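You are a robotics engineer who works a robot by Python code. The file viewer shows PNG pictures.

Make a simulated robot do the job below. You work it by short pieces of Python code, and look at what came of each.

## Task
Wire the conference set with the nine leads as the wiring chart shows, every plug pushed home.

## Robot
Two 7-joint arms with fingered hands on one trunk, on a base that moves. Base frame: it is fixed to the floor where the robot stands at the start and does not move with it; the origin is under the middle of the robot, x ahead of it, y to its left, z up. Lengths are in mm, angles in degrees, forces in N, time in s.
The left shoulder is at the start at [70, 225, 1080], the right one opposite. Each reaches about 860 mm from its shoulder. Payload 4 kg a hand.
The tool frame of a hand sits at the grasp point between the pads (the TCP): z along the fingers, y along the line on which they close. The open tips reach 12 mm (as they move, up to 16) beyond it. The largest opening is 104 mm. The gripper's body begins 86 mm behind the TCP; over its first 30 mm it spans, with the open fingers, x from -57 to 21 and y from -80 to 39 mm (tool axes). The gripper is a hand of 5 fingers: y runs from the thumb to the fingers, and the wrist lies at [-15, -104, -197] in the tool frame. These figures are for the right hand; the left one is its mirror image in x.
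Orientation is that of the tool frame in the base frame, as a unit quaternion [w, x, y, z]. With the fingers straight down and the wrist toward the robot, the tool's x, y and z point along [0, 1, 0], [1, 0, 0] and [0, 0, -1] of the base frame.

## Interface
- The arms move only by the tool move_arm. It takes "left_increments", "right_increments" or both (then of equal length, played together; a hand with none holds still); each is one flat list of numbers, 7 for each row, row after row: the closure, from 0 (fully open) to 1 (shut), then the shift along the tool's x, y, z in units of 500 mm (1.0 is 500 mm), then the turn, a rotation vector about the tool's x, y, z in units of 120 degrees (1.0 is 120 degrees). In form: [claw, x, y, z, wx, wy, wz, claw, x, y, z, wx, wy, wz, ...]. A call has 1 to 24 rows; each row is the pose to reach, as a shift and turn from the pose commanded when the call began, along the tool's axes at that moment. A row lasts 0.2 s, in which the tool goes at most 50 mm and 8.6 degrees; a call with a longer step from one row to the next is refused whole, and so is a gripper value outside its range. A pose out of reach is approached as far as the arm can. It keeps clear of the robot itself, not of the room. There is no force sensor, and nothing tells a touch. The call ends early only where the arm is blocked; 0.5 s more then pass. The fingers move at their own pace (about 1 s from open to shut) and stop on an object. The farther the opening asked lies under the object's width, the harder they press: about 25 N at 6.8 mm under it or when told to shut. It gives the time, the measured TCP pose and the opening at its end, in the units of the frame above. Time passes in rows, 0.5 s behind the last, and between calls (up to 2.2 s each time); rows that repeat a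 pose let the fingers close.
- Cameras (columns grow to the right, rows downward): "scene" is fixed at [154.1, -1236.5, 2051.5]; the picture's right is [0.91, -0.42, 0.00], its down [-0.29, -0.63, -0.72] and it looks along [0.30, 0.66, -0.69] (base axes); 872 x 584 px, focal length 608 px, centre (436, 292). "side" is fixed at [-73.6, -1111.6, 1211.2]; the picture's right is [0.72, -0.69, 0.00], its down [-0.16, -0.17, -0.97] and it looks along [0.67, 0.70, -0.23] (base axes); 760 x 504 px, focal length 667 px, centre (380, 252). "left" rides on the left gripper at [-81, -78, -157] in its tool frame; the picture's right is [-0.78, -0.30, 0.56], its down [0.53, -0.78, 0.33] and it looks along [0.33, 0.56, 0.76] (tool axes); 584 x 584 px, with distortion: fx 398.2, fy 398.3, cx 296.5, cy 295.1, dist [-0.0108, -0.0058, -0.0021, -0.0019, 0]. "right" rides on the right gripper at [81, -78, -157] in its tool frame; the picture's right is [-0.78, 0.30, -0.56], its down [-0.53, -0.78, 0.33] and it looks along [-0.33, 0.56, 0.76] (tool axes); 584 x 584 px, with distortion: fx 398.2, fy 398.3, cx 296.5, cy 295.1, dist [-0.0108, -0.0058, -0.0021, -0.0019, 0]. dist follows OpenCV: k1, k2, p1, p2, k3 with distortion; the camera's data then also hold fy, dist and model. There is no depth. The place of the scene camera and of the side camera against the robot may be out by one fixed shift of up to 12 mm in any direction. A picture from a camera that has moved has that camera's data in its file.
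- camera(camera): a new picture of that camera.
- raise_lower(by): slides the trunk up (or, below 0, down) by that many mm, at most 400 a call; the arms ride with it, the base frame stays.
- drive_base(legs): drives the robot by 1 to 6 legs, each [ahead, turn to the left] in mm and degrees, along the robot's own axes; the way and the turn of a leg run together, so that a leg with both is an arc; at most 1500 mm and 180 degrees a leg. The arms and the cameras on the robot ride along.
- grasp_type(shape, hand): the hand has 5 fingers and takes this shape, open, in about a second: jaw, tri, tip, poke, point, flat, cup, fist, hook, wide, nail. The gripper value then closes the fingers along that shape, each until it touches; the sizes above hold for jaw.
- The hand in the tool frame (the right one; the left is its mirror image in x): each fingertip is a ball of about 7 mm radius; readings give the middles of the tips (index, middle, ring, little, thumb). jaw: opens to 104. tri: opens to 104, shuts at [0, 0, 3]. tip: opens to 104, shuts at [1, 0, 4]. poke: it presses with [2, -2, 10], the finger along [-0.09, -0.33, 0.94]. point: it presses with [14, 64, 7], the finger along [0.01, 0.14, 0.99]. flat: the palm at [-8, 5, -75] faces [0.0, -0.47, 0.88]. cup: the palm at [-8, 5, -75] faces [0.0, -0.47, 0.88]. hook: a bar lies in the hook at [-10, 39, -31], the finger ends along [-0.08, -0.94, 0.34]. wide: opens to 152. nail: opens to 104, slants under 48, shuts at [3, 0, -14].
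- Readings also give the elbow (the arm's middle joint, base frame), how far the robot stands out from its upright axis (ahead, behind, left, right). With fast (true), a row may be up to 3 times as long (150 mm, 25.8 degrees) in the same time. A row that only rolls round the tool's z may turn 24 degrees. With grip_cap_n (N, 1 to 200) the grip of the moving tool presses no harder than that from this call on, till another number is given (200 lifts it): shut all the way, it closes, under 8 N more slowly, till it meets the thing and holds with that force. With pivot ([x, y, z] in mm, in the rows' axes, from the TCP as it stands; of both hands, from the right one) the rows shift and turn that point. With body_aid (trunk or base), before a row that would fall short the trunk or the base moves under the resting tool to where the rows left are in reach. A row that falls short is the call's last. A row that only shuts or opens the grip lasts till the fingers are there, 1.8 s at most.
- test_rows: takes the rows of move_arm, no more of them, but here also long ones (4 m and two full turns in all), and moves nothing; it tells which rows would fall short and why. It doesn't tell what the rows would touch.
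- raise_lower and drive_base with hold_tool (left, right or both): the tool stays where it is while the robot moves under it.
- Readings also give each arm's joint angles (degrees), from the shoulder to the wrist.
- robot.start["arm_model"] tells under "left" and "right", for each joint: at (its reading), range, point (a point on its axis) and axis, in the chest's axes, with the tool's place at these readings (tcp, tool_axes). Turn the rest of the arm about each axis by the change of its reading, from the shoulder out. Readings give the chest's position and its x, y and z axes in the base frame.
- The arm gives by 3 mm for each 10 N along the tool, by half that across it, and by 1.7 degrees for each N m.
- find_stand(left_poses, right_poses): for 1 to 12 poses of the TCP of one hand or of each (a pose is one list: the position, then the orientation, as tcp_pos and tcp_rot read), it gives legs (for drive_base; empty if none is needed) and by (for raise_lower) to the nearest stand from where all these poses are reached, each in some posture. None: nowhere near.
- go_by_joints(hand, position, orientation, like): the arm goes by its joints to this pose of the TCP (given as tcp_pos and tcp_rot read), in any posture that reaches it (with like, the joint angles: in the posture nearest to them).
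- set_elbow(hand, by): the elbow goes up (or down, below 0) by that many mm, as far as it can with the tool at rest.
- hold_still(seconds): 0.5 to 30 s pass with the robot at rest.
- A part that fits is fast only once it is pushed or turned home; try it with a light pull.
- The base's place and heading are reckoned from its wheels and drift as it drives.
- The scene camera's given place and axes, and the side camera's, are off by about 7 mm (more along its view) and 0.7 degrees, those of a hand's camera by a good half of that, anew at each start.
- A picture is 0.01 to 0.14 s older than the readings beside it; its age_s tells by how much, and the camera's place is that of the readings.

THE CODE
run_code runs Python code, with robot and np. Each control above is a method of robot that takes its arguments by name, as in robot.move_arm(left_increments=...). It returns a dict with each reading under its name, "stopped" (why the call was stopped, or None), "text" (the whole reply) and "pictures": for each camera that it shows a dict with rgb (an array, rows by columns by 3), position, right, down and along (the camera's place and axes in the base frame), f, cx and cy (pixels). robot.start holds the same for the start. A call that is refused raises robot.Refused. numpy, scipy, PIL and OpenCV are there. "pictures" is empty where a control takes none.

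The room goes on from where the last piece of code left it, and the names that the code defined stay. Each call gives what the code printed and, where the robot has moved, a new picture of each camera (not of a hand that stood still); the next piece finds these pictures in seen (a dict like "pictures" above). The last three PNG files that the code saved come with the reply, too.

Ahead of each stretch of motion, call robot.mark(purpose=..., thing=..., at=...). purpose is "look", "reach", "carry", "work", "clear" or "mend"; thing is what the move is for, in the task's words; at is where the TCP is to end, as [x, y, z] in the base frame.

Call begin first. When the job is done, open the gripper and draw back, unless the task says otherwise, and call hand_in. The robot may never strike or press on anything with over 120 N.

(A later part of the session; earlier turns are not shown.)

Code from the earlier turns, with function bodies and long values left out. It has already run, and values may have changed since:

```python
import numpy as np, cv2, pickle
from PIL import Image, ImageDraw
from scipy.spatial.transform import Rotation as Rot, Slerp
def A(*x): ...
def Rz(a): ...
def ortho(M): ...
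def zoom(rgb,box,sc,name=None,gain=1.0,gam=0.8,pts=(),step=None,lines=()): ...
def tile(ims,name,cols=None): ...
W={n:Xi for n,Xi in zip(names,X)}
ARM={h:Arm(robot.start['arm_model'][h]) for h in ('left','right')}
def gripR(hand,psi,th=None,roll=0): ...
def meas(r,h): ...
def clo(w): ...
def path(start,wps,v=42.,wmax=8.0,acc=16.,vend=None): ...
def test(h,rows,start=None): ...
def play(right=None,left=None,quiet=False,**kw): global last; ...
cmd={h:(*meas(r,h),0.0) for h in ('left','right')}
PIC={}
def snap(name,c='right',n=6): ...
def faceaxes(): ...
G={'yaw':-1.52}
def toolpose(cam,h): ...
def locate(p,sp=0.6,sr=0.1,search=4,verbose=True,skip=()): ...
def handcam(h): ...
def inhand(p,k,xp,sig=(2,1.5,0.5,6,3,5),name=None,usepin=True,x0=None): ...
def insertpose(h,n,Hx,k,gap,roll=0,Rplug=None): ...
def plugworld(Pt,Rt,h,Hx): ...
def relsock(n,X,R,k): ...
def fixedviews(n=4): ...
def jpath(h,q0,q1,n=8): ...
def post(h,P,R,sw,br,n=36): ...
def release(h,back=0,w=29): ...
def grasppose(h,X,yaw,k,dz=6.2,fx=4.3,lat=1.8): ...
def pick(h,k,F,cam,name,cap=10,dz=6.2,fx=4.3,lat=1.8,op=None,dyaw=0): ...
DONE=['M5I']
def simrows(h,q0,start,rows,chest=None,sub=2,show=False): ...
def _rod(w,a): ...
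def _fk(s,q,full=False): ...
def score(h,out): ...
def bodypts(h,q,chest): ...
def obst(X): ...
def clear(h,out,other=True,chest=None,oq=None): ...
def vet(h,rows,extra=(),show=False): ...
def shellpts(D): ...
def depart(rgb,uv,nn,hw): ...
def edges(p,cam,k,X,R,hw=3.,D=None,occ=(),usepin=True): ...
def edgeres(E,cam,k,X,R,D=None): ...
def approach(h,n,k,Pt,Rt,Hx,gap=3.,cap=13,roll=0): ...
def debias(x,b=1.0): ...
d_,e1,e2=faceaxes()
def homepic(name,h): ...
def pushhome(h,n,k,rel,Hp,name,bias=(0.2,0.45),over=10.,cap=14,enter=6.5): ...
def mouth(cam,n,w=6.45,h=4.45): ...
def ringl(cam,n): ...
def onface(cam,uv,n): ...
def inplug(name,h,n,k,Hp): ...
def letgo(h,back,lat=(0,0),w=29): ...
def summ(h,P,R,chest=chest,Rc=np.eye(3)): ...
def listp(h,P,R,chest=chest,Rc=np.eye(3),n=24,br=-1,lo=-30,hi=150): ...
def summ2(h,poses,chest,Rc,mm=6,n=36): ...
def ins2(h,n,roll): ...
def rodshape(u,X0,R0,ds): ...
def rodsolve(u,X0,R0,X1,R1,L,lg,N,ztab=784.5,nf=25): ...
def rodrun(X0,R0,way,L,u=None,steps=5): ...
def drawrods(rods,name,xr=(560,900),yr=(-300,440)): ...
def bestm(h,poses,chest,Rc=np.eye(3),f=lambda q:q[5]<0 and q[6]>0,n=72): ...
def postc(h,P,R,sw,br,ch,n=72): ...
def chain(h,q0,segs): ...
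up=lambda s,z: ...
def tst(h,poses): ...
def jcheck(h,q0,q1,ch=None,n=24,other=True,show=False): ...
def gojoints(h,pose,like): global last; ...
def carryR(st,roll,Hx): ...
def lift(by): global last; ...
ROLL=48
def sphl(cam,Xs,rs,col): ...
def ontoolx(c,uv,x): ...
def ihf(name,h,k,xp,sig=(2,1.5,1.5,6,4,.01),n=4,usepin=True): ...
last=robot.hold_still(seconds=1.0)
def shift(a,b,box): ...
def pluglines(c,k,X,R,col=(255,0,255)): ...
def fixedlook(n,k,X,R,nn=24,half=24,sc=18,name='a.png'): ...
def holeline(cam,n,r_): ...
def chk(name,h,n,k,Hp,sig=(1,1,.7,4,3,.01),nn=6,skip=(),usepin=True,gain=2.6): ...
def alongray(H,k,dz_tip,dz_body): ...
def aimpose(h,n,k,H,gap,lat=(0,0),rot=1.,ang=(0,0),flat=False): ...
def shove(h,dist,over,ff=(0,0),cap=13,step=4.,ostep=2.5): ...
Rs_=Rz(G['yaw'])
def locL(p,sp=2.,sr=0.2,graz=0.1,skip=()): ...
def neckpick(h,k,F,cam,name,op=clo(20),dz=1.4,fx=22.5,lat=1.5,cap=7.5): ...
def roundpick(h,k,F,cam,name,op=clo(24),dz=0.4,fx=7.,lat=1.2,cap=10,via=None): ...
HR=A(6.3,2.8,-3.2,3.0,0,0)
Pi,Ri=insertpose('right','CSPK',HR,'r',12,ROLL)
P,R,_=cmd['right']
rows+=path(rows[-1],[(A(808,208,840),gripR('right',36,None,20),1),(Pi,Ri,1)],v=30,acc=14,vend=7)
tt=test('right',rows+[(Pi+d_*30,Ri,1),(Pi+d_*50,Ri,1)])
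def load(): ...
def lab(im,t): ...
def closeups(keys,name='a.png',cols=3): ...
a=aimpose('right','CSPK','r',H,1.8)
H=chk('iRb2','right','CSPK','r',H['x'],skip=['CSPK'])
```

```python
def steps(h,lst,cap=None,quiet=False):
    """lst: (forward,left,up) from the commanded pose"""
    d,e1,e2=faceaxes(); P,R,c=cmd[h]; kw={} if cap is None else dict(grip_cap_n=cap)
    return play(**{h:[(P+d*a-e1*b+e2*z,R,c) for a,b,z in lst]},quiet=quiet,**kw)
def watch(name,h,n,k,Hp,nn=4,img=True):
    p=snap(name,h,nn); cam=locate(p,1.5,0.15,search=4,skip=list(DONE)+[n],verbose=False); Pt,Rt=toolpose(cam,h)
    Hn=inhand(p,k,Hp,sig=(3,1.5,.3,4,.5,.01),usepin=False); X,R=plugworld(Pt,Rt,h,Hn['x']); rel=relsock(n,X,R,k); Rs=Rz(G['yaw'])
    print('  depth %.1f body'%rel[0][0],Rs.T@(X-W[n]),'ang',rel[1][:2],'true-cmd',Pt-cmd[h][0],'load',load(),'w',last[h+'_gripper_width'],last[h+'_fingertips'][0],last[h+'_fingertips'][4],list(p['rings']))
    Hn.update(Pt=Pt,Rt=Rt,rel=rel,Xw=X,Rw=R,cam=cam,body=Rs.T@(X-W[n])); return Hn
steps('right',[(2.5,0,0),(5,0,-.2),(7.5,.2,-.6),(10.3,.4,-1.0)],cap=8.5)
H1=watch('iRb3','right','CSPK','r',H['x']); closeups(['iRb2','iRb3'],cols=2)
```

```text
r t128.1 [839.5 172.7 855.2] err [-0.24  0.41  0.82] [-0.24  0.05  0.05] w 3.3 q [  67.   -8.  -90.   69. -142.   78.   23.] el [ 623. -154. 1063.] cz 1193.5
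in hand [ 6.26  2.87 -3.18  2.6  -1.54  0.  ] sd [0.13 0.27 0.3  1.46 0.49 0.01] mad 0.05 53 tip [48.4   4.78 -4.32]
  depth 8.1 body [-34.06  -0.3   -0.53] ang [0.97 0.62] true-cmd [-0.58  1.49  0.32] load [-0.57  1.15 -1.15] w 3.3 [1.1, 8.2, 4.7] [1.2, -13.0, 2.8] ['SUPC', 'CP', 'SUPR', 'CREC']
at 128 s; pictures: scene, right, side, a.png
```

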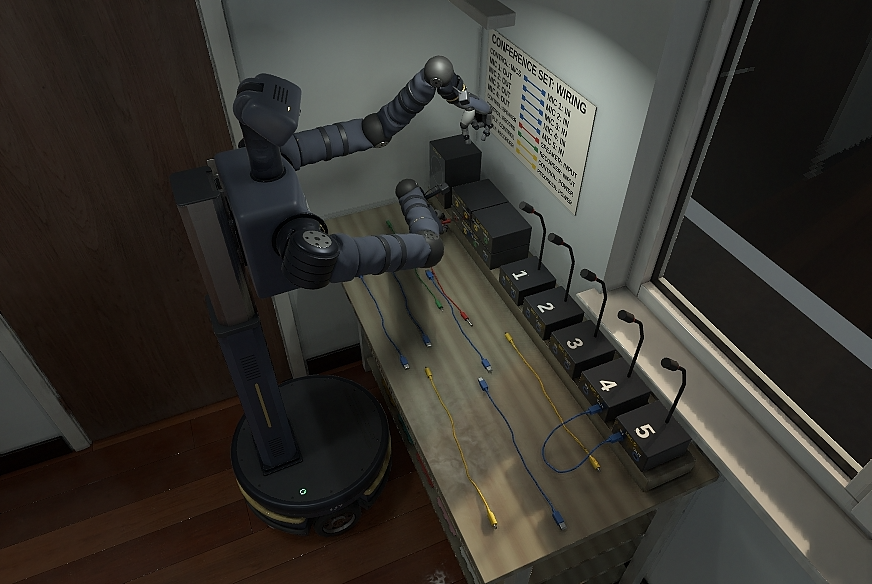

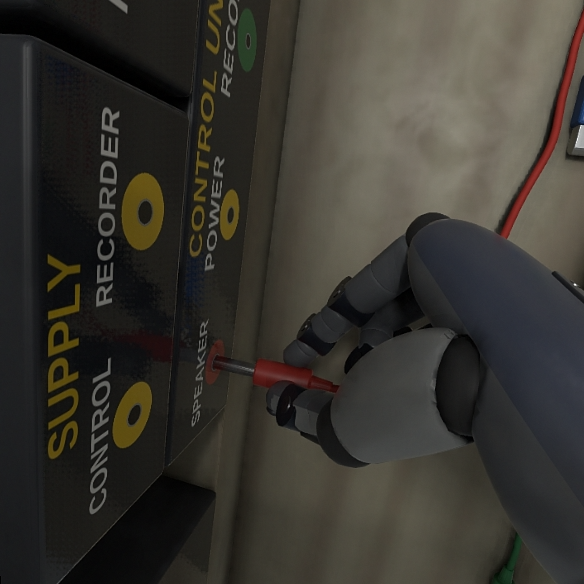

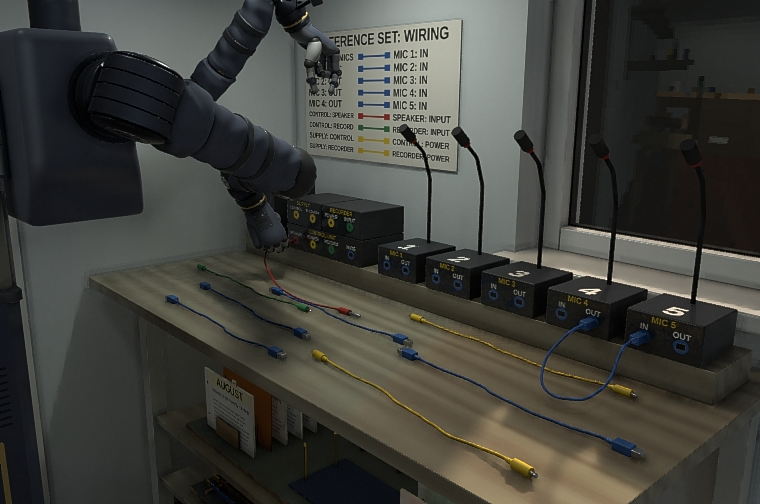

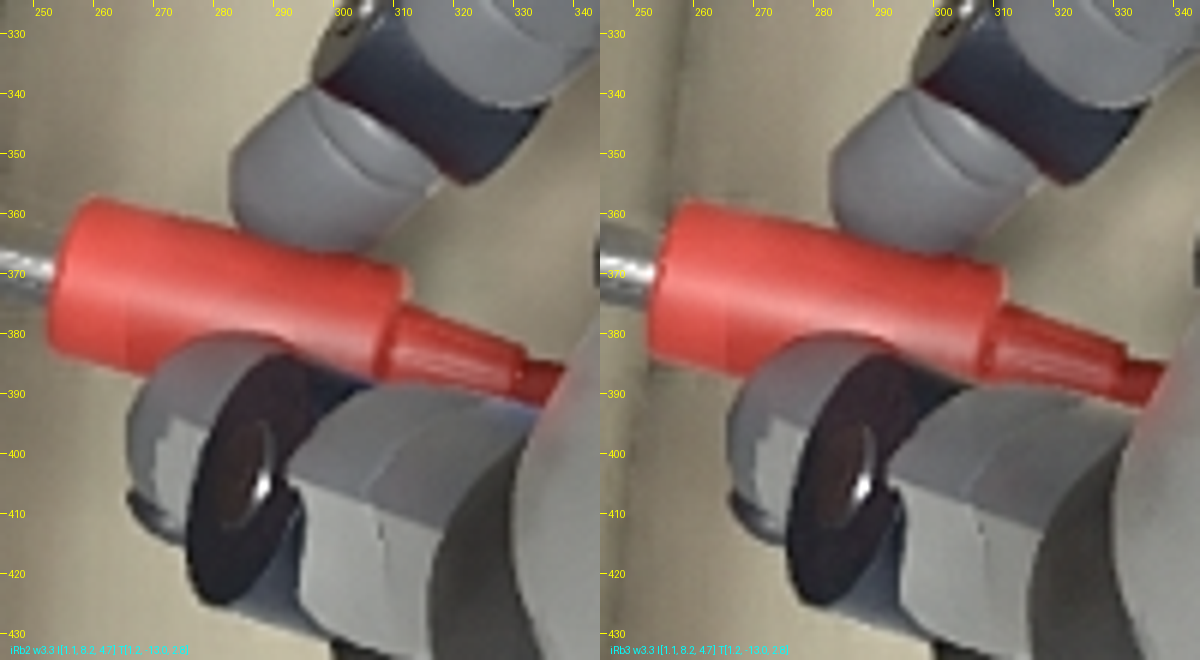

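```python
steps('right',[(2.5,.2,0),(5,.4,0)],cap=8.5)
H1=watch('iRb4','right','CSPK','r',H1['x']); closeups(['iRb3','iRb4'],cols=2)
```

```text
r t129.0 [841.1 173.9 855.5] err [-3.64  1.35  1.12] [-0.12  0.13  0.13] w 3.4 q [  67.   -9.  -90.   68. -142.   78.   22.] el [ 624. -153. 1067.] cz 1192.9
in hand [ 5.19  2.53 -3.15  1.4  -1.48  0.  ] sd [0.13 0.29 0.3  1.59 0.49 0.01] mad 0.10 50 tip [47.37  3.56 -4.24]
  depth 8.7 body [-33.46   0.66  -0.37] ang [ 0.18 -0.37] true-cmd [-3.87  2.34  0.71] load [ 0.57 -3.44 -1.15] w 3.4 [1.1, 8.2, 4.7] [0.2, -11.4, 3.5] ['SUPC', 'CP', 'SUPR', 'CREC']
at 129 s; pictures: scene, side, a.png
```

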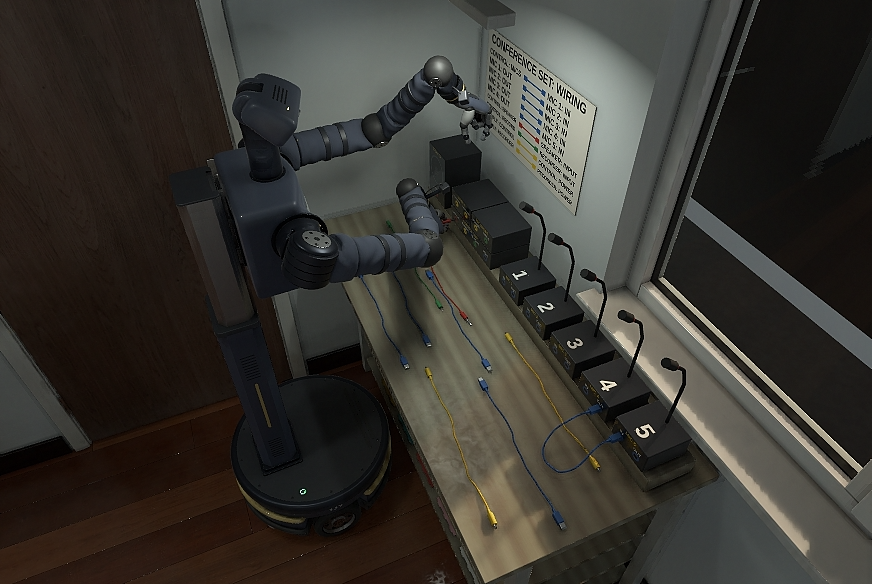

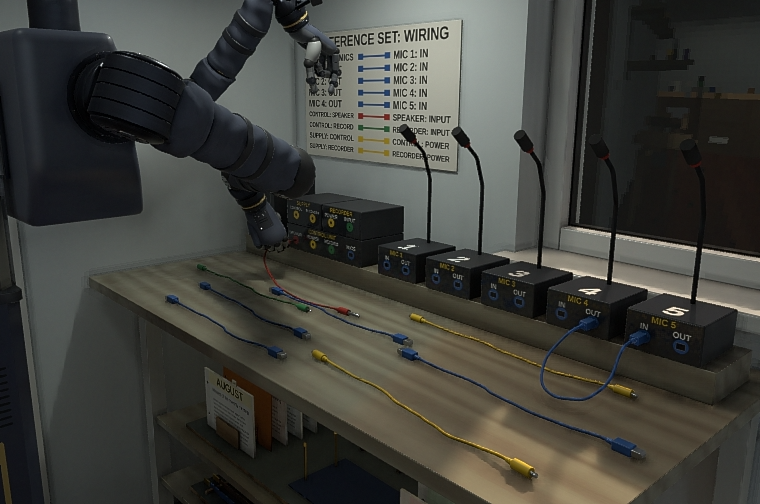

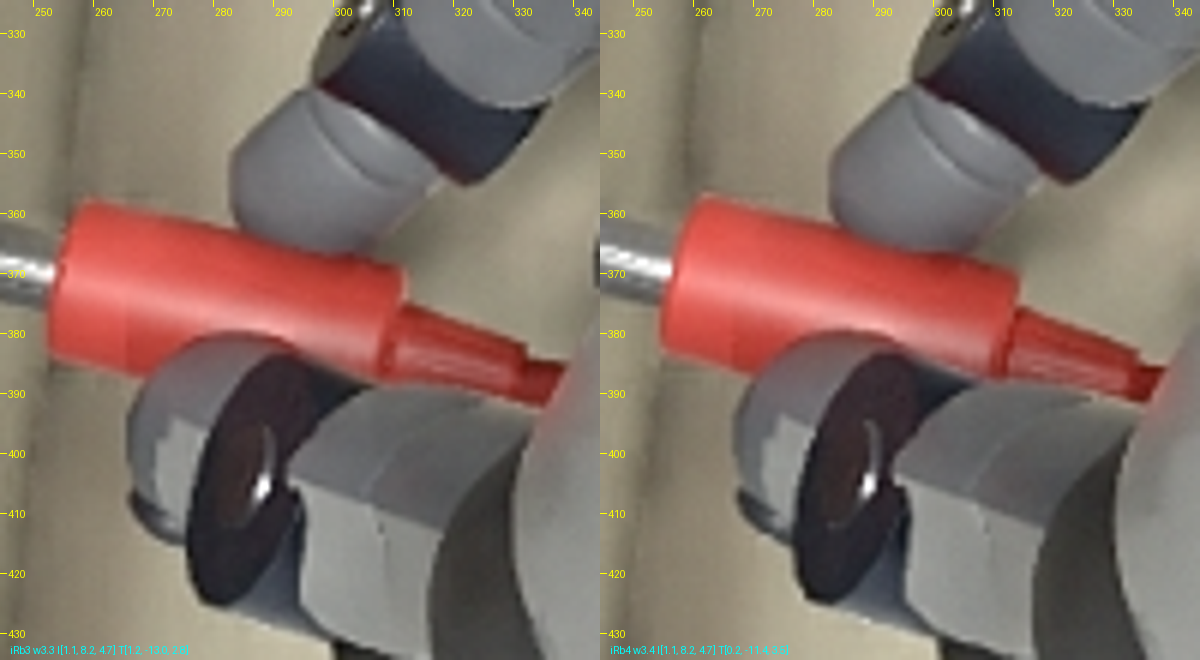

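```python
steps('right',[(-2.3,0,0),(-2.3,0,0),(-2.3,0,0)],cap=19)
H1=watch('iRb5','right','CSPK','r',H1['x']); closeups(['iRb4','iRb5'],cols=2)
```

```text
r t129.7 [841.4 173.3 855.3] err [-1.05  0.69  0.92] [-0.14  0.03  0.08] w 2.9 q [  67.   -9.  -90.   68. -142.   78.   22.] el [ 628. -153. 1063.] cz 1192.9
in hand [ 5.35  2.7  -3.14  1.86 -1.43  0.  ] sd [0.13 0.28 0.3  1.51 0.49 0.01] mad 0.07 50 tip [47.51  4.06 -4.19]
  depth 8.8 body [-33.43   0.13   0.07] ang [0.43 0.06] true-cmd [-1.72  1.66  1.02] load [ 0.   -1.72 -1.15] w 2.9 [1.2, 8.3, 4.3] [1.4, -11.1, 2.8] ['SUPC', 'CP', 'SUPR', 'CREC']
at 130 s; pictures: scene, side, a.png
```

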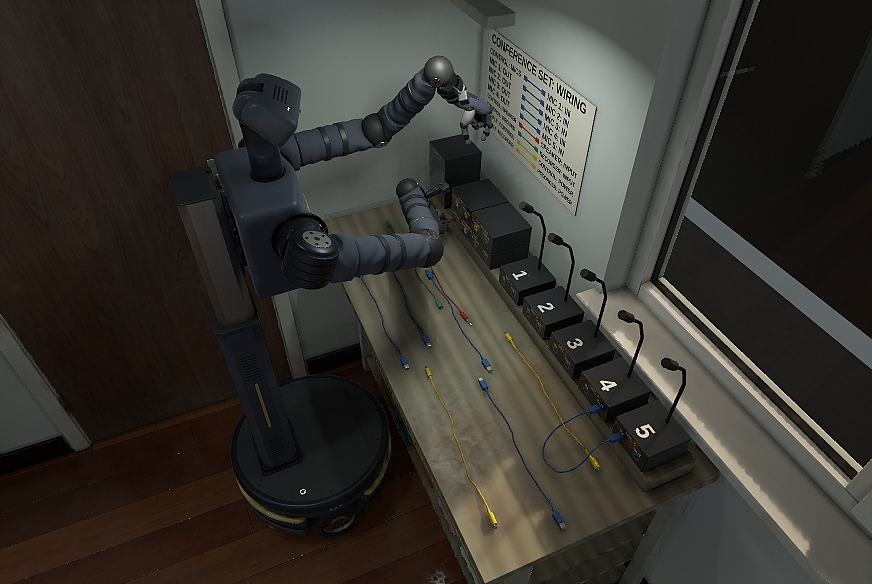

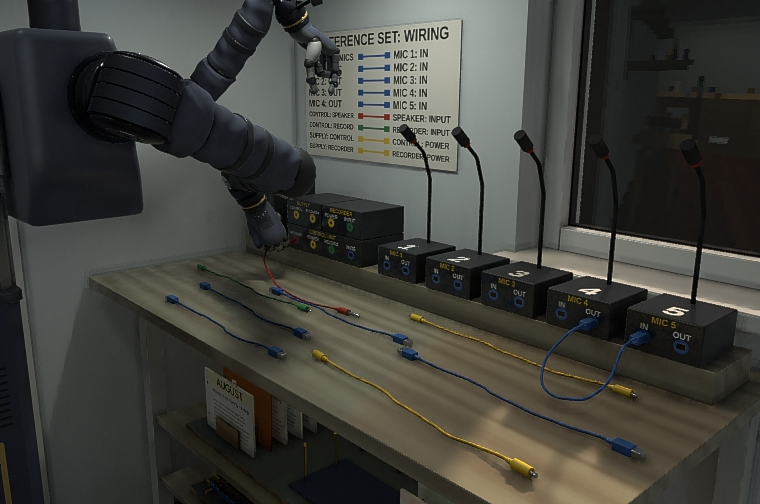

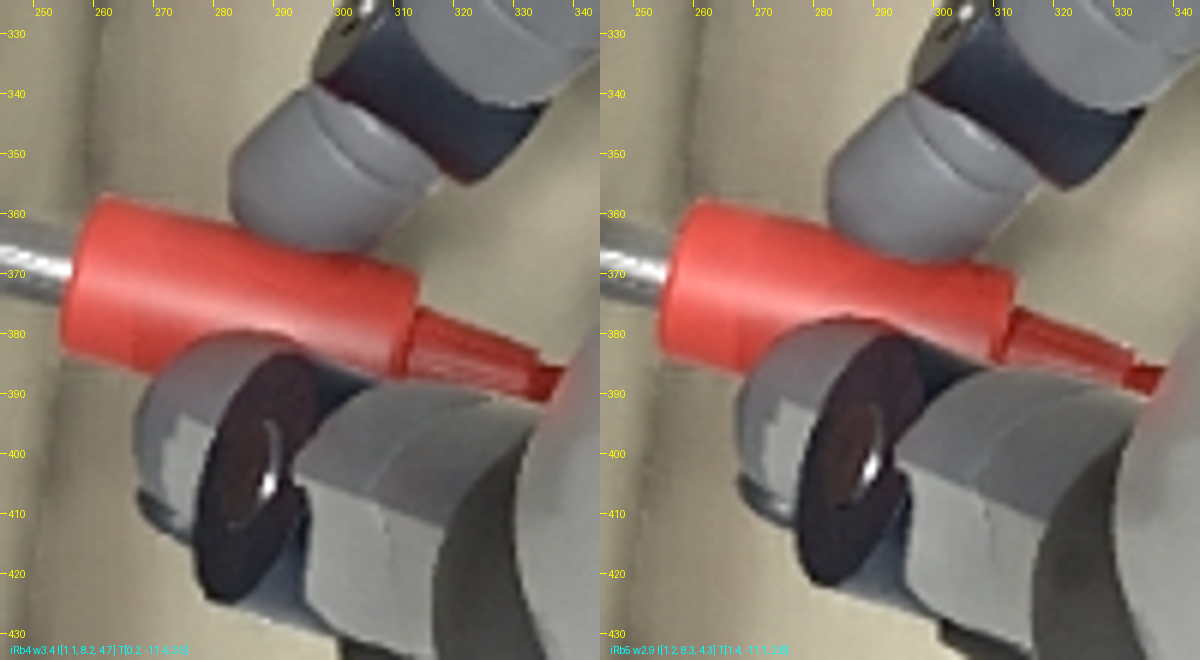

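```python
steps('right',[(2,0,-.4),(4.2,0,-.8)],cap=19)
H1=watch('iRb6','right','CSPK','r',H1['x']); closeups(['iRb5','iRb6'],cols=2)
```

```text
r t130.4 [841.7 173.7 855.1] err [-4.94  1.2   1.52] [-0.12  0.13  0.13] w 2.9 q [  67.   -9.  -90.   68. -142.   78.   22.] el [ 627. -155. 1066.] cz 1193.2
in hand [ 4.75  2.5  -3.11  1.6  -1.37  0.  ] sd [0.13 0.3  0.3  1.63 0.49 0.01] mad 0.10 49 tip [46.92  3.68 -4.11]
  depth 9.0 body [-33.19   0.72  -0.61] ang [ 0.28 -0.15] true-cmd [-5.05  2.48  1.27] load [ 1.15 -7.45 -1.15] w 2.9 [1.2, 8.3, 4.3] [0.1, -11.0, 3.2] ['SUPC', 'CP', 'SUPR', 'CREC']
at 130 s; pictures: scene, side, a.png
```

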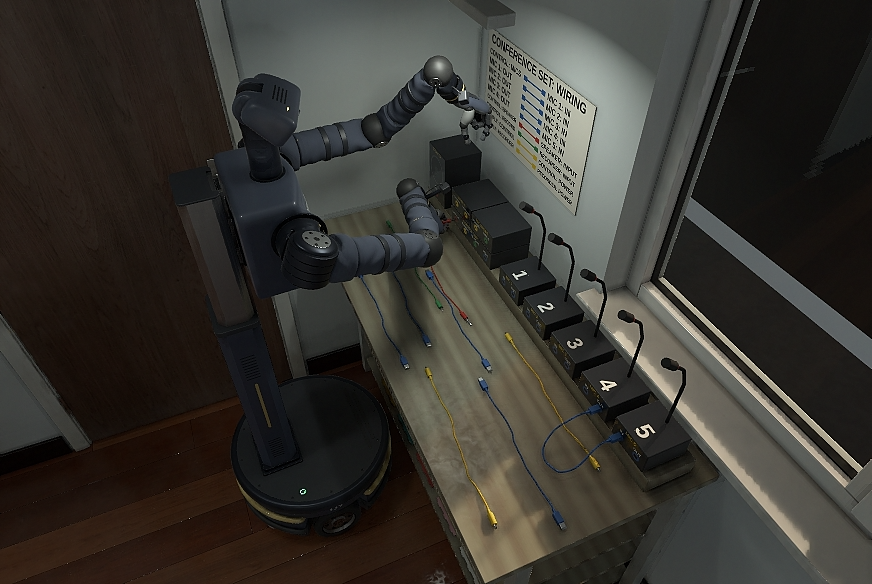

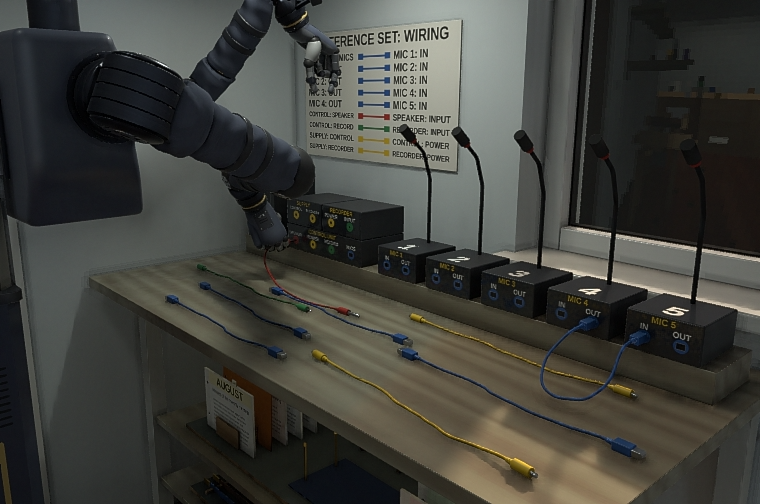

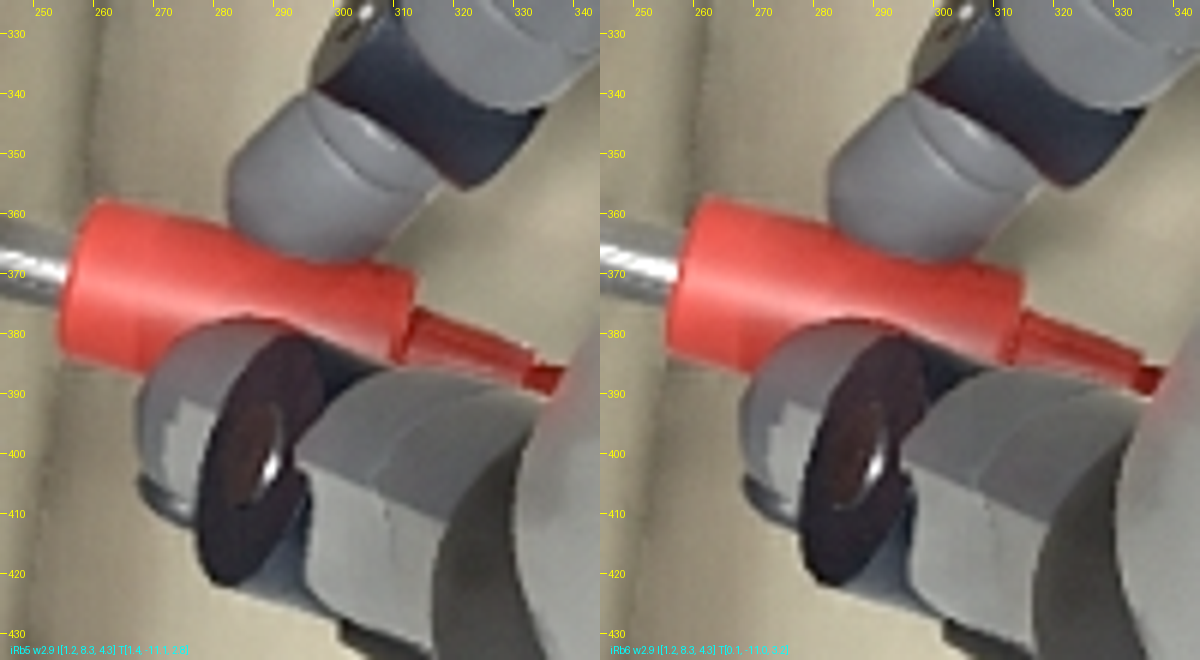

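```python
steps('right',[(0,-.4,.3),(1.5,-.7,.3),(3,-1.0,.2)],cap=24)
H1=watch('iRb7','right','CSPK','r',H1['x']); closeups(['iRb6','iRb7'],cols=2)
```

```text
r t131.3 [843.4 171.8 856.9] err [-6.21  0.39  3.12] [-0.03  0.34  0.27] w 2.2 q [  67.   -9.  -90.   68. -141.   78.   22.] el [ 626. -152. 1069.] cz 1193.2
in hand [ 4.1   2.56 -3.1   1.84 -1.32  0.  ] sd [0.13 0.3  0.3  1.61 0.49 0.01] mad 0.06 47 tip [46.27  3.91 -4.07]
  depth 9.4 body [-32.82   0.01   0.19] ang [ 0.5  -0.01] true-cmd [-7.02  2.77  1.82] load [ 1.15 -8.59 -0.57] w 2.2 [1.2, 8.3, 4.3] [0.1, -11.0, 3.2] ['SUPC', 'CP', 'SUPR', 'CREC']
at 131 s; pictures: scene, side, a.png
```

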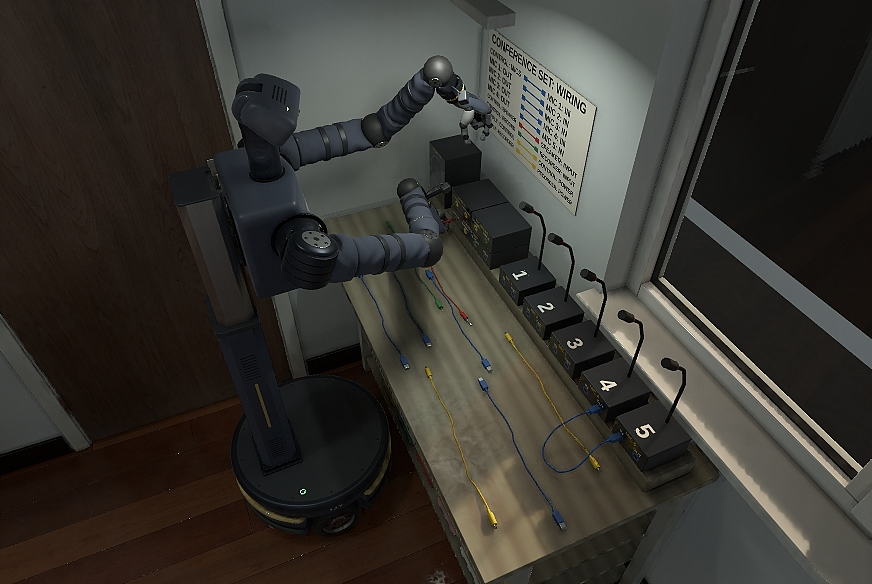

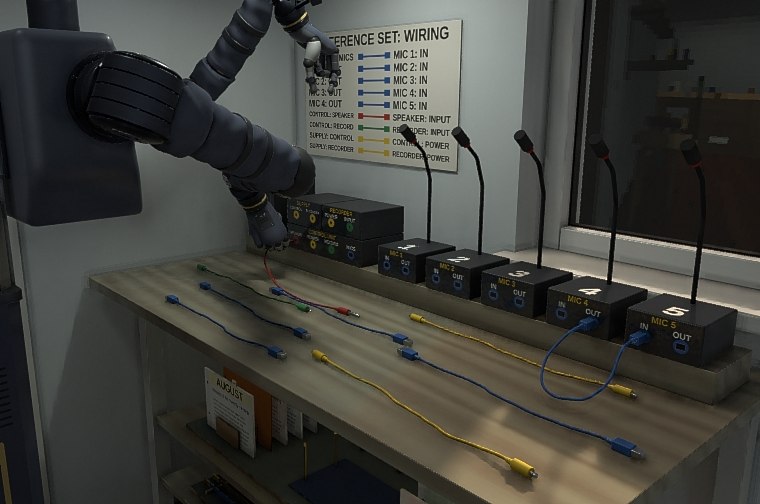

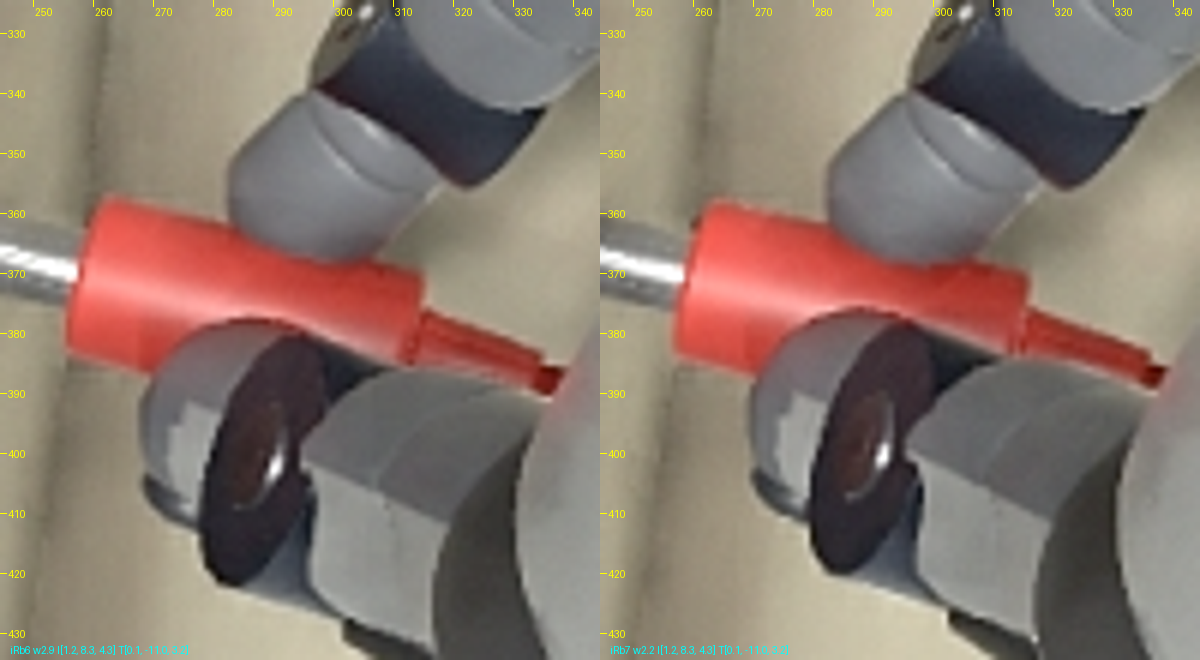

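```python
steps('right',[(1.5,-.1,-.5),(3,-.2,-1.0)],cap=24)
H1=watch('iRb8','right','CSPK','r',H1['x']); closeups(['iRb7','iRb8'],cols=2)
```

```text
r t132.1 [845.1 172.6 855. ] err [-7.51  1.47  2.22] [0.03 0.28 0.4 ] w 2.2 q [  67.   -9.  -90.   67. -141.   77.   21.] el [ 626. -152. 1069.] cz 1193.8
in hand [ 3.4   2.68 -3.08  2.33 -1.27  0.  ] sd [0.13 0.31 0.3  1.64 0.49 0.01] mad 0.07 44 tip [45.55  4.39 -4.02]
  depth 9.7 body [-32.53  -0.29  -0.12] ang [0.95 0.31] true-cmd [-9.02  2.62  2.4 ] load [  1.72 -12.61  -0.57] w 2.2 [1.2, 8.3, 4.3] [0.1, -11.0, 3.2] ['SUPC', 'CP', 'SUPR', 'CREC']
at 132 s; pictures: scene, side, a.png
```

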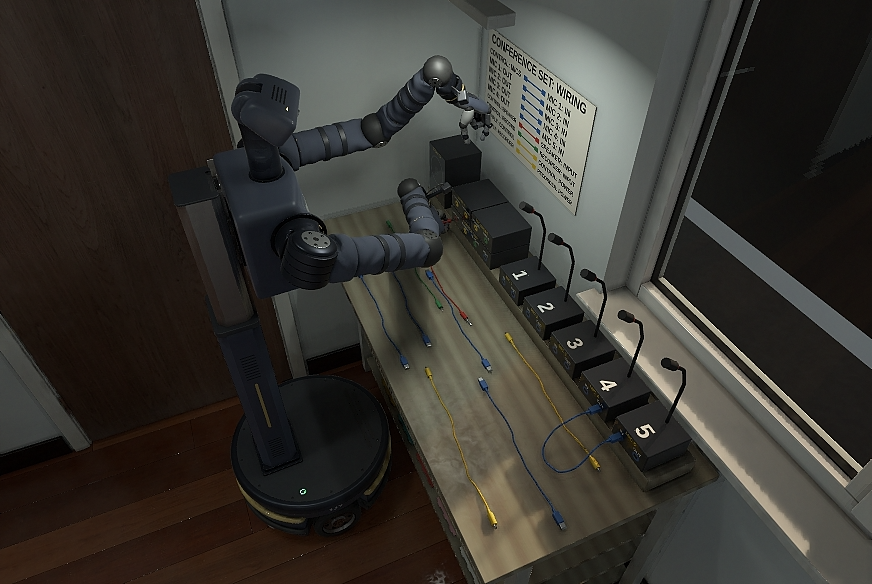

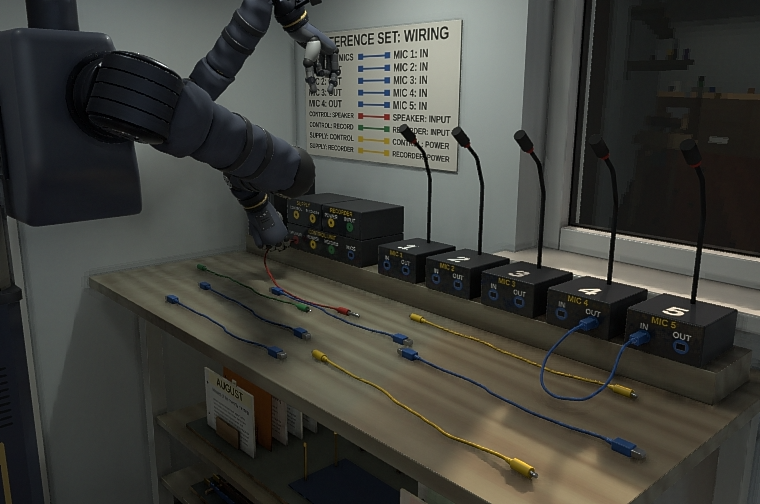

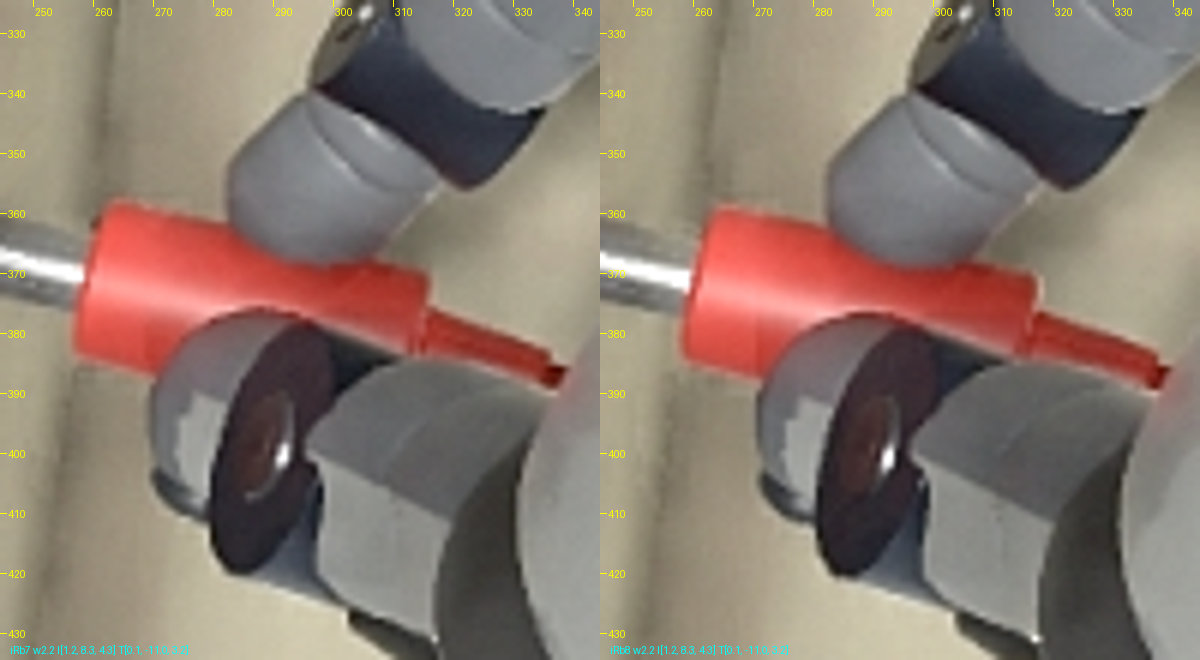

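```python
steps('right',[(1.5,.1,-.4),(3,.2,-.8)],cap=25)
H1=watch('iRb9','right','CSPK','r',H1['x']); closeups(['iRb8','iRb9'],cols=2)
```

```text
r t133.0 [848.5 171.5 857.6] err [-7.11  0.26  5.62] [-0.16 -0.07  0.04] w 2.2 q [  67.   -9.  -90.   67. -141.   77.   21.] el [ 625. -153. 1069.] cz 1193.3
in hand [18.65  2.03 -3.01 -2.   -1.21  0.  ] sd [0.15 0.44 0.3  2.43 0.5  0.01] mad 0.22 31 tip [60.81  0.55 -3.91]
  depth 29.8 body [-12.33  -4.33   1.29] ang [-2.25 -2.62] true-cmd [-7.16 -0.69  5.12] load [  4.58 -18.33  -2.86] w 2.2 [2.8, 4.0, 3.0] [2.2, -6.7, 2.1] ['SUPC', 'CP', 'SUPR', 'CREC']
at 133 s; pictures: scene, right, side, a.png
```

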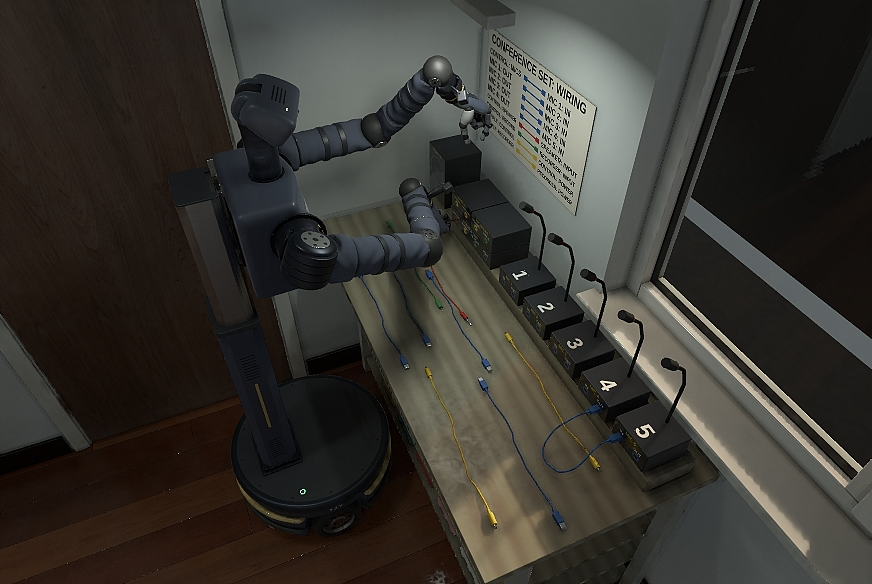

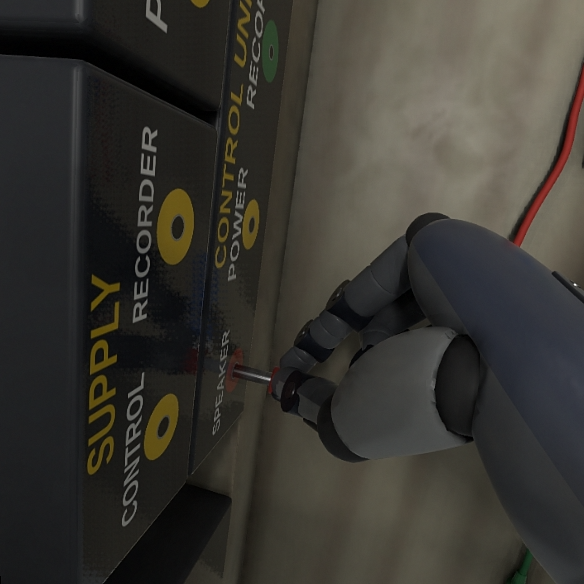

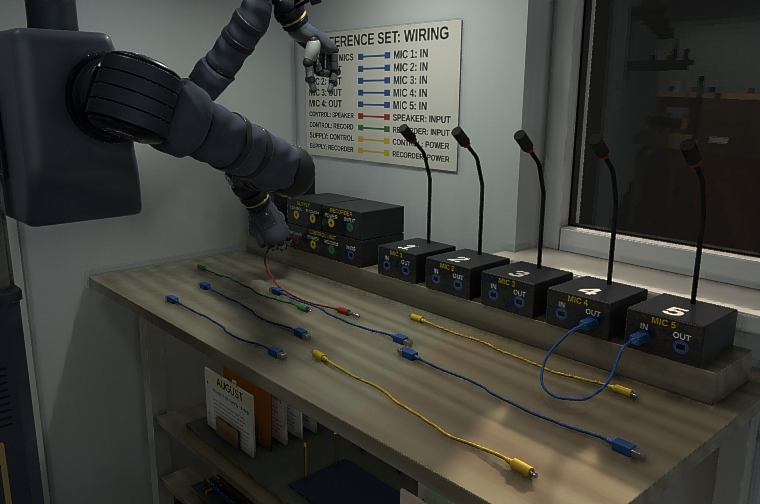

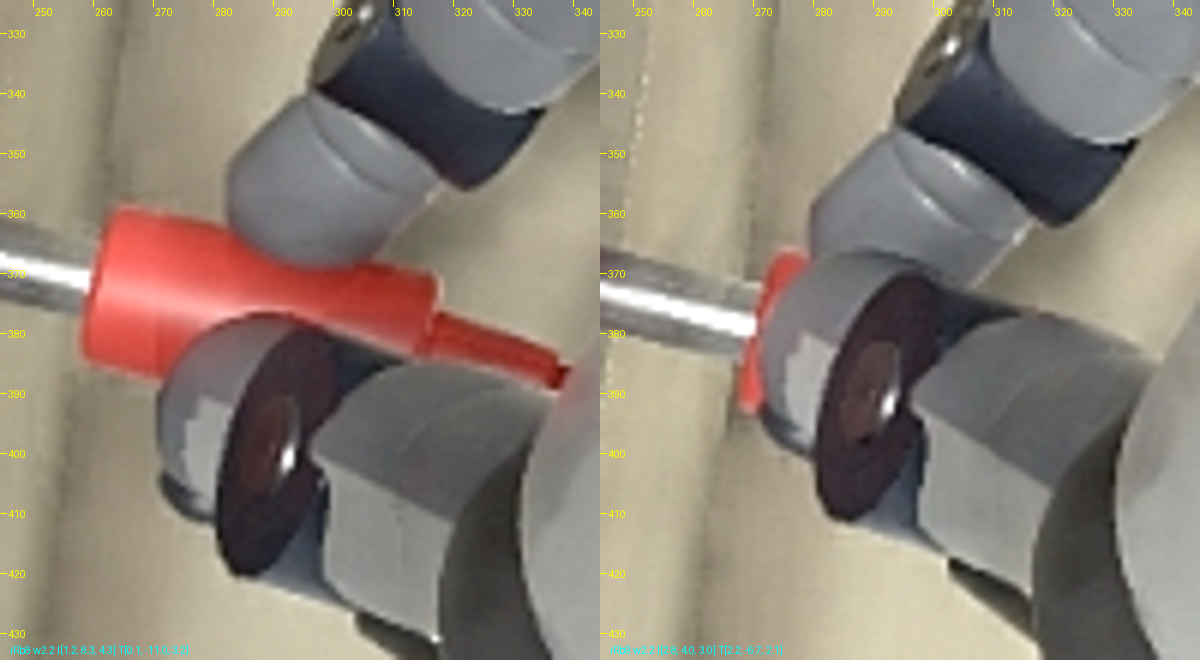

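```python
def flex(q,h='right'):
    r=q['r']; ax=ortho(np.array(r['chest axes']).T); c=np.array(r['chest position']); Pf,Rf=ARM[h].fk(np.array(r[h+'_joint angles'])); Pf=c+ax@Pf; P,R=meas(r,h); return P-Pf,Pf-q['cmd'][0]
for k in ('iRb2','iRb3','iRb4','iRb5','iRb6','iRb7','iRb8','iRb9','iRa4','iRa5','j2','j3a','j7','j8','j9','j10','j11','i2','i3','i4','i5','i6','i7','i8','i9','nRa','tRa','gRa2','gRa3'):
    q=PIC[k]; a,b=flex(q); ax=ortho(np.array(q['r']['chest axes']).T); print('%-5s'%k,'flex',a,'joints+trunk',b,'tilt',np.degrees(Rot.from_matrix(ax).as_rotvec())*100,q['r']['right_joint angles'])
print(last['text'])
```

```text
iRb2  flex [ 0.11 -0.64 -1.84] joints+trunk [-0.24  1.46  1.77] tilt [ 0.    1.15 -1.15] [66.4, -8.1, -90.1, 71.5, -142.4, 79.8, 24.2]
iRb3  flex [-0.64  0.12 -0.61] joints+trunk [0.4  0.29 1.44] tilt [-0.57  1.15 -1.15] [66.7, -8.5, -89.9, 69.0, -141.9, 78.4, 22.7]
iRb4  flex [-0.75 -0.64 -0.22] joints+trunk [-2.89  1.99  1.34] tilt [ 0.57 -3.44 -1.15] [66.8, -8.9, -89.8, 68.1, -141.6, 78.0, 22.2]
iRb5  flex [-0.26 -0.16 -0.69] joints+trunk [-0.78  0.84  1.61] tilt [ 0.   -1.72 -1.15] [66.8, -8.7, -89.8, 68.5, -141.7, 78.2, 22.4]
iRb6  flex [ 0.85  0.62 -0.65] joints+trunk [-5.79  0.59  2.18] tilt [ 1.15 -7.45 -1.15] [66.8, -8.9, -89.8, 67.8, -141.5, 77.7, 22.0]
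iRb7  flex [ 2.4  -1.2   0.55] joints+trunk [-8.61  1.59  2.57] tilt [ 1.15 -8.59 -0.57] [66.9, -8.8, -89.7, 67.8, -141.2, 77.6, 21.6]
iRb8  flex [ 1.07 -0.19 -1.76] joints+trunk [-8.57  1.66  3.98] tilt [  1.72 -12.61  -0.57] [66.9, -8.7, -89.6, 67.4, -141.1, 77.2, 21.3]
iRb9  flex [ 0.93  1.4  -0.57] joints+trunk [-8.04 -1.14  6.19] tilt [  4.58 -18.33  -2.86] [67.1, -8.8, -89.5, 66.7, -141.2, 77.1, 20.9]
iRa4  flex [0.54 0.15 0.21] joints+trunk [-0.06  0.55  0.66] tilt [-0.57  1.15 -1.15] [67.4, -8.7, -90.1, 68.6, -140.0, 78.4, 23.8]
iRa5  flex [ 0.03 -0.27 -0.17] joints+trunk [-0.97 -1.29  2.14] tilt [ 5.73 -3.44 -2.86] [68.3, -10.3, -89.3, 61.9, -138.6, 75.2, 19.6]
j2    flex [-1.03 -0.48  0.48] joints+trunk [0.86 1.46 0.33] tilt [ 1.15  1.15 -1.15] [22.9, 65.4, -16.5, 86.8, 26.0, -73.9, 115.7]
j3a   flex [-1.05  0.43 -0.48] joints+trunk [-4.36 -1.46  2.26] tilt [-1.15 -8.59 -6.88] [25.2, 64.0, -17.4, 84.7, 25.1, -74.0, 114.2]
j7    flex [-0.69  0.01  0.58] joints+trunk [-1.1  -0.06 -0.47] tilt [ 0.57 -1.15 -2.86] [19.6, 66.2, -15.1, 87.0, 26.1, -67.9, 118.7]
j8    flex [-0.9  -1.41  2.31] joints+trunk [-7.79 -0.81  2.1 ] tilt [ -2.29 -14.9   -5.73] [24.5, 63.3, -16.9, 83.6, 24.6, -69.0, 115.8]
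j9    flex [0.15 0.58 0.48] joints+trunk [-4.41 -2.38  3.53] tilt [ -0.57 -10.31   0.57] [23.7, 63.4, -16.6, 84.2, 24.2, -68.7, 116.6]
j10   flex [-0.69  0.89 -2.33] joints+trunk [-6.3  -3.45  5.54] tilt [ -1.72 -15.47  -4.58] [24.9, 62.6, -17.1, 83.3, 23.6, -68.9, 116.1]
j11   flex [ 1.36 -1.07  0.34] joints+trunk [-0.58  0.93 -0.73] tilt [ 1.15  0.57 -1.72] [22.7, 63.8, -16.0, 84.9, 24.7, -68.5, 116.9]
i2    flex [0.1  0.27 0.63] joints+trunk [-0.36  0.42 -0.04] tilt [ 1.15  1.72 -1.15] [-65.1, 116.3, 17.2, 70.4, 47.2, -34.2, 151.8]
i3    flex [ 0.55  0.84 -0.32] joints+trunk [-2.38 -0.52  2.41] tilt [ 0.57 -2.29 -4.01] [-66.0, 120.3, 13.0, 68.0, 49.5, -31.2, 155.3]
i4    flex [-0.31 -0.63 -0.77] joints+trunk [-6.64 -1.14  3.16] tilt [-0.57 -6.3  -4.58] [-66.0, 128.1, 1.7, 66.1, 54.5, -24.9, 162.8]
i5    flex [ 1.3  -0.63 -0.36] joints+trunk [-5.75  0.46  1.55] tilt [ 0.   -6.3  -1.15] [-57.8, 127.6, -1.6, 69.6, 58.3, -26.3, 156.6]
i6    flex [-1.63 -0.44 -1.44] joints+trunk [-4.31 -0.36  2.93] tilt [ 0.   -6.88 -2.29] [-58.7, 126.5, 1.7, 68.2, 59.7, -27.5, 152.8]
i7    flex [0.57 0.15 0.38] joints+trunk [-8.01 -0.76  1.31] tilt [ -2.29 -11.46  -3.44] [-59.3, 126.7, 1.9, 67.7, 60.5, -27.5, 152.4]
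i8    flex [-1.15  0.39  0.78] joints+trunk [0.4  0.1  0.31] tilt [3.44 3.44 1.15] [-57.4, 125.4, 1.7, 69.8, 57.3, -28.2, 154.1]
i9    flex [ 1.32 -0.76 -0.82] joints+trunk [1.84 0.33 0.21] tilt [3.44 8.59 2.29] [-56.9, 124.9, 1.6, 70.4, 56.1, -28.5, 154.7]
nRa   flex [ 1.08  0.34 -0.24] joints+trunk [-1.63 -0.1   0.84] tilt [ 0.57  0.57 -1.15] [69.8, 61.3, -106.1, 115.2, -164.9, 24.1, -65.3]
tRa   flex [ 1.46 -1.13  0.05] joints+trunk [-0.89  1.33  4.03] tilt [ 1.15 -1.72 -2.29] [55.6, 57.6, -94.0, 104.2, -156.8, 16.4, -81.7]
gRa2  flex [ 1.57 -0.79  0.43] joints+trunk [-0.9   1.2   3.65] tilt [ 0.57 -2.29 -1.15] [55.4, 57.6, -93.8, 104.2, -156.9, 16.5, -81.7]
gRa3  flex [-1.25  0.29 -1.03] joints+trunk [0.52 0.22 0.61] tilt [ 1.15  1.15 -1.15] [55.7, 58.9, -91.1, 107.3, -150.6, 19.5, -87.3]
clock: 133.0
left_tcp_pos: [864.5, 46.1, 1213.8]
left_tcp_rot: [0.0, 0.707, 0.707, 0.001]
left_gripper_width: 31.1
left_shape: tip
left_fingertips: [[-0.9, 23.1, 4.0], [8.8, -3.5, -47.5], [25.0, -7.2, -55.0], [37.1, -8.4, -61.6], [-0.2, -22.8, 2.6]]
left_joint angles: [85.7, 6.1, -39.9, 81.2, 36.3, -115.2, 42.7]
left_elbow: [659.0, 247.7, 1182.8]
right_tcp_pos: [848.5, 171.5, 857.6]
right_tcp_rot: [-0.374, 0.86, -0.16, 0.309]
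right_gripper_width: 2.2
right_shape: tip
right_fingertips: [[2.8, 4.0, 3.0], [-8.0, -2.7, -58.4], [-24.7, -3.8, -64.5], [-37.5, -5.9, -70.0], [2.2, -6.7, 2.1]]
right_joint angles: [67.1, -8.8, -89.5, 66.7, -141.2, 77.1, 20.9]
right_elbow: [625.3, -153.3, 1068.8]
right joints allow a turn about the tool's z of: [170.0, -80.0]
trunk travel left (down, up): [-688.0, 252.0]
robot x, y, heading: [259.8, 0.8, 0.0]
stands out: [653.0, 270.0, 320.0, 308.0]
chest position: [254.1, -0.2, 1193.3]
chest axes: [[1.0, -0.0005, 0.0032], [0.0005, 1.0, 0.0008], [-0.0032, -0.0008, 1.0]]
at 133 s; pictures: none, as the robot has not moved
```

```python
def steps(h,lst,cap=None,quiet=False):
    """lst: (forward,left,up[,closure]) from the commanded pose"""
    d,e1,e2=faceaxes(); P,R,c=cmd[h]; kw={} if cap is None else dict(grip_cap_n=cap)
    return play(**{h:[(P+d*s[0]-e1*s[1]+e2*s[2],R,s[3] if len(s)>3 else c) for s in lst]},quiet=quiet,**kw)
robot.mark(purpose='mend',thing='red plug at CONTROL SPEAKER (pinch slid off; new hold on its rear rim)',at=[float(v) for v in cmd['right'][0]-d_*30])
c17=clo(17)
steps('right',[(-3,0,1),(-5.5,0,2),(-5.5,0,2,c17),(-6.5,1.5,2.2,c17)])
p=snap('iRb10','right',6); cam=locate(p,1.5,0.15,skip=DONE+['CSPK']); Pt,Rt=toolpose(cam,'right'); print(Pt-cmd['right'][0],load())
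zoom(p['rgb'],(190,310,360,440),7,'a.png',3.2,step=10,lines=pluglines(cam,'r',W['CSPK']-d_*(42.2-9.5),Rs_))
fixedlook('CSPK','r',W['CSPK']-d_*(42.2-9.5),Rs_,name='b.png');
```

```text
r t134.9 [849.  174.6 855.3] err [-0.16  1.68  1.12] [-0.1   0.07 -0.02] w 18.1 q [  67.   -9.  -90.   66. -141.   77.   21.] el [ 626. -151. 1066.] cz 1192.6
located [ 0.27  1.27  0.22 -0.01 -0.06  0.08] {'SUPC': ([0.0, 0.0], 72), 'CP': ([0.0, -0.07], 72), 'SUPR': ([-0.03, 0.01], 72), 'CREC': ([0.05, 0.03], 68)}
[-0.56  2.59  0.24] [-1.15  1.72  0.  ]
at 135 s; pictures: scene, right, left, side, a.png, b.png
```

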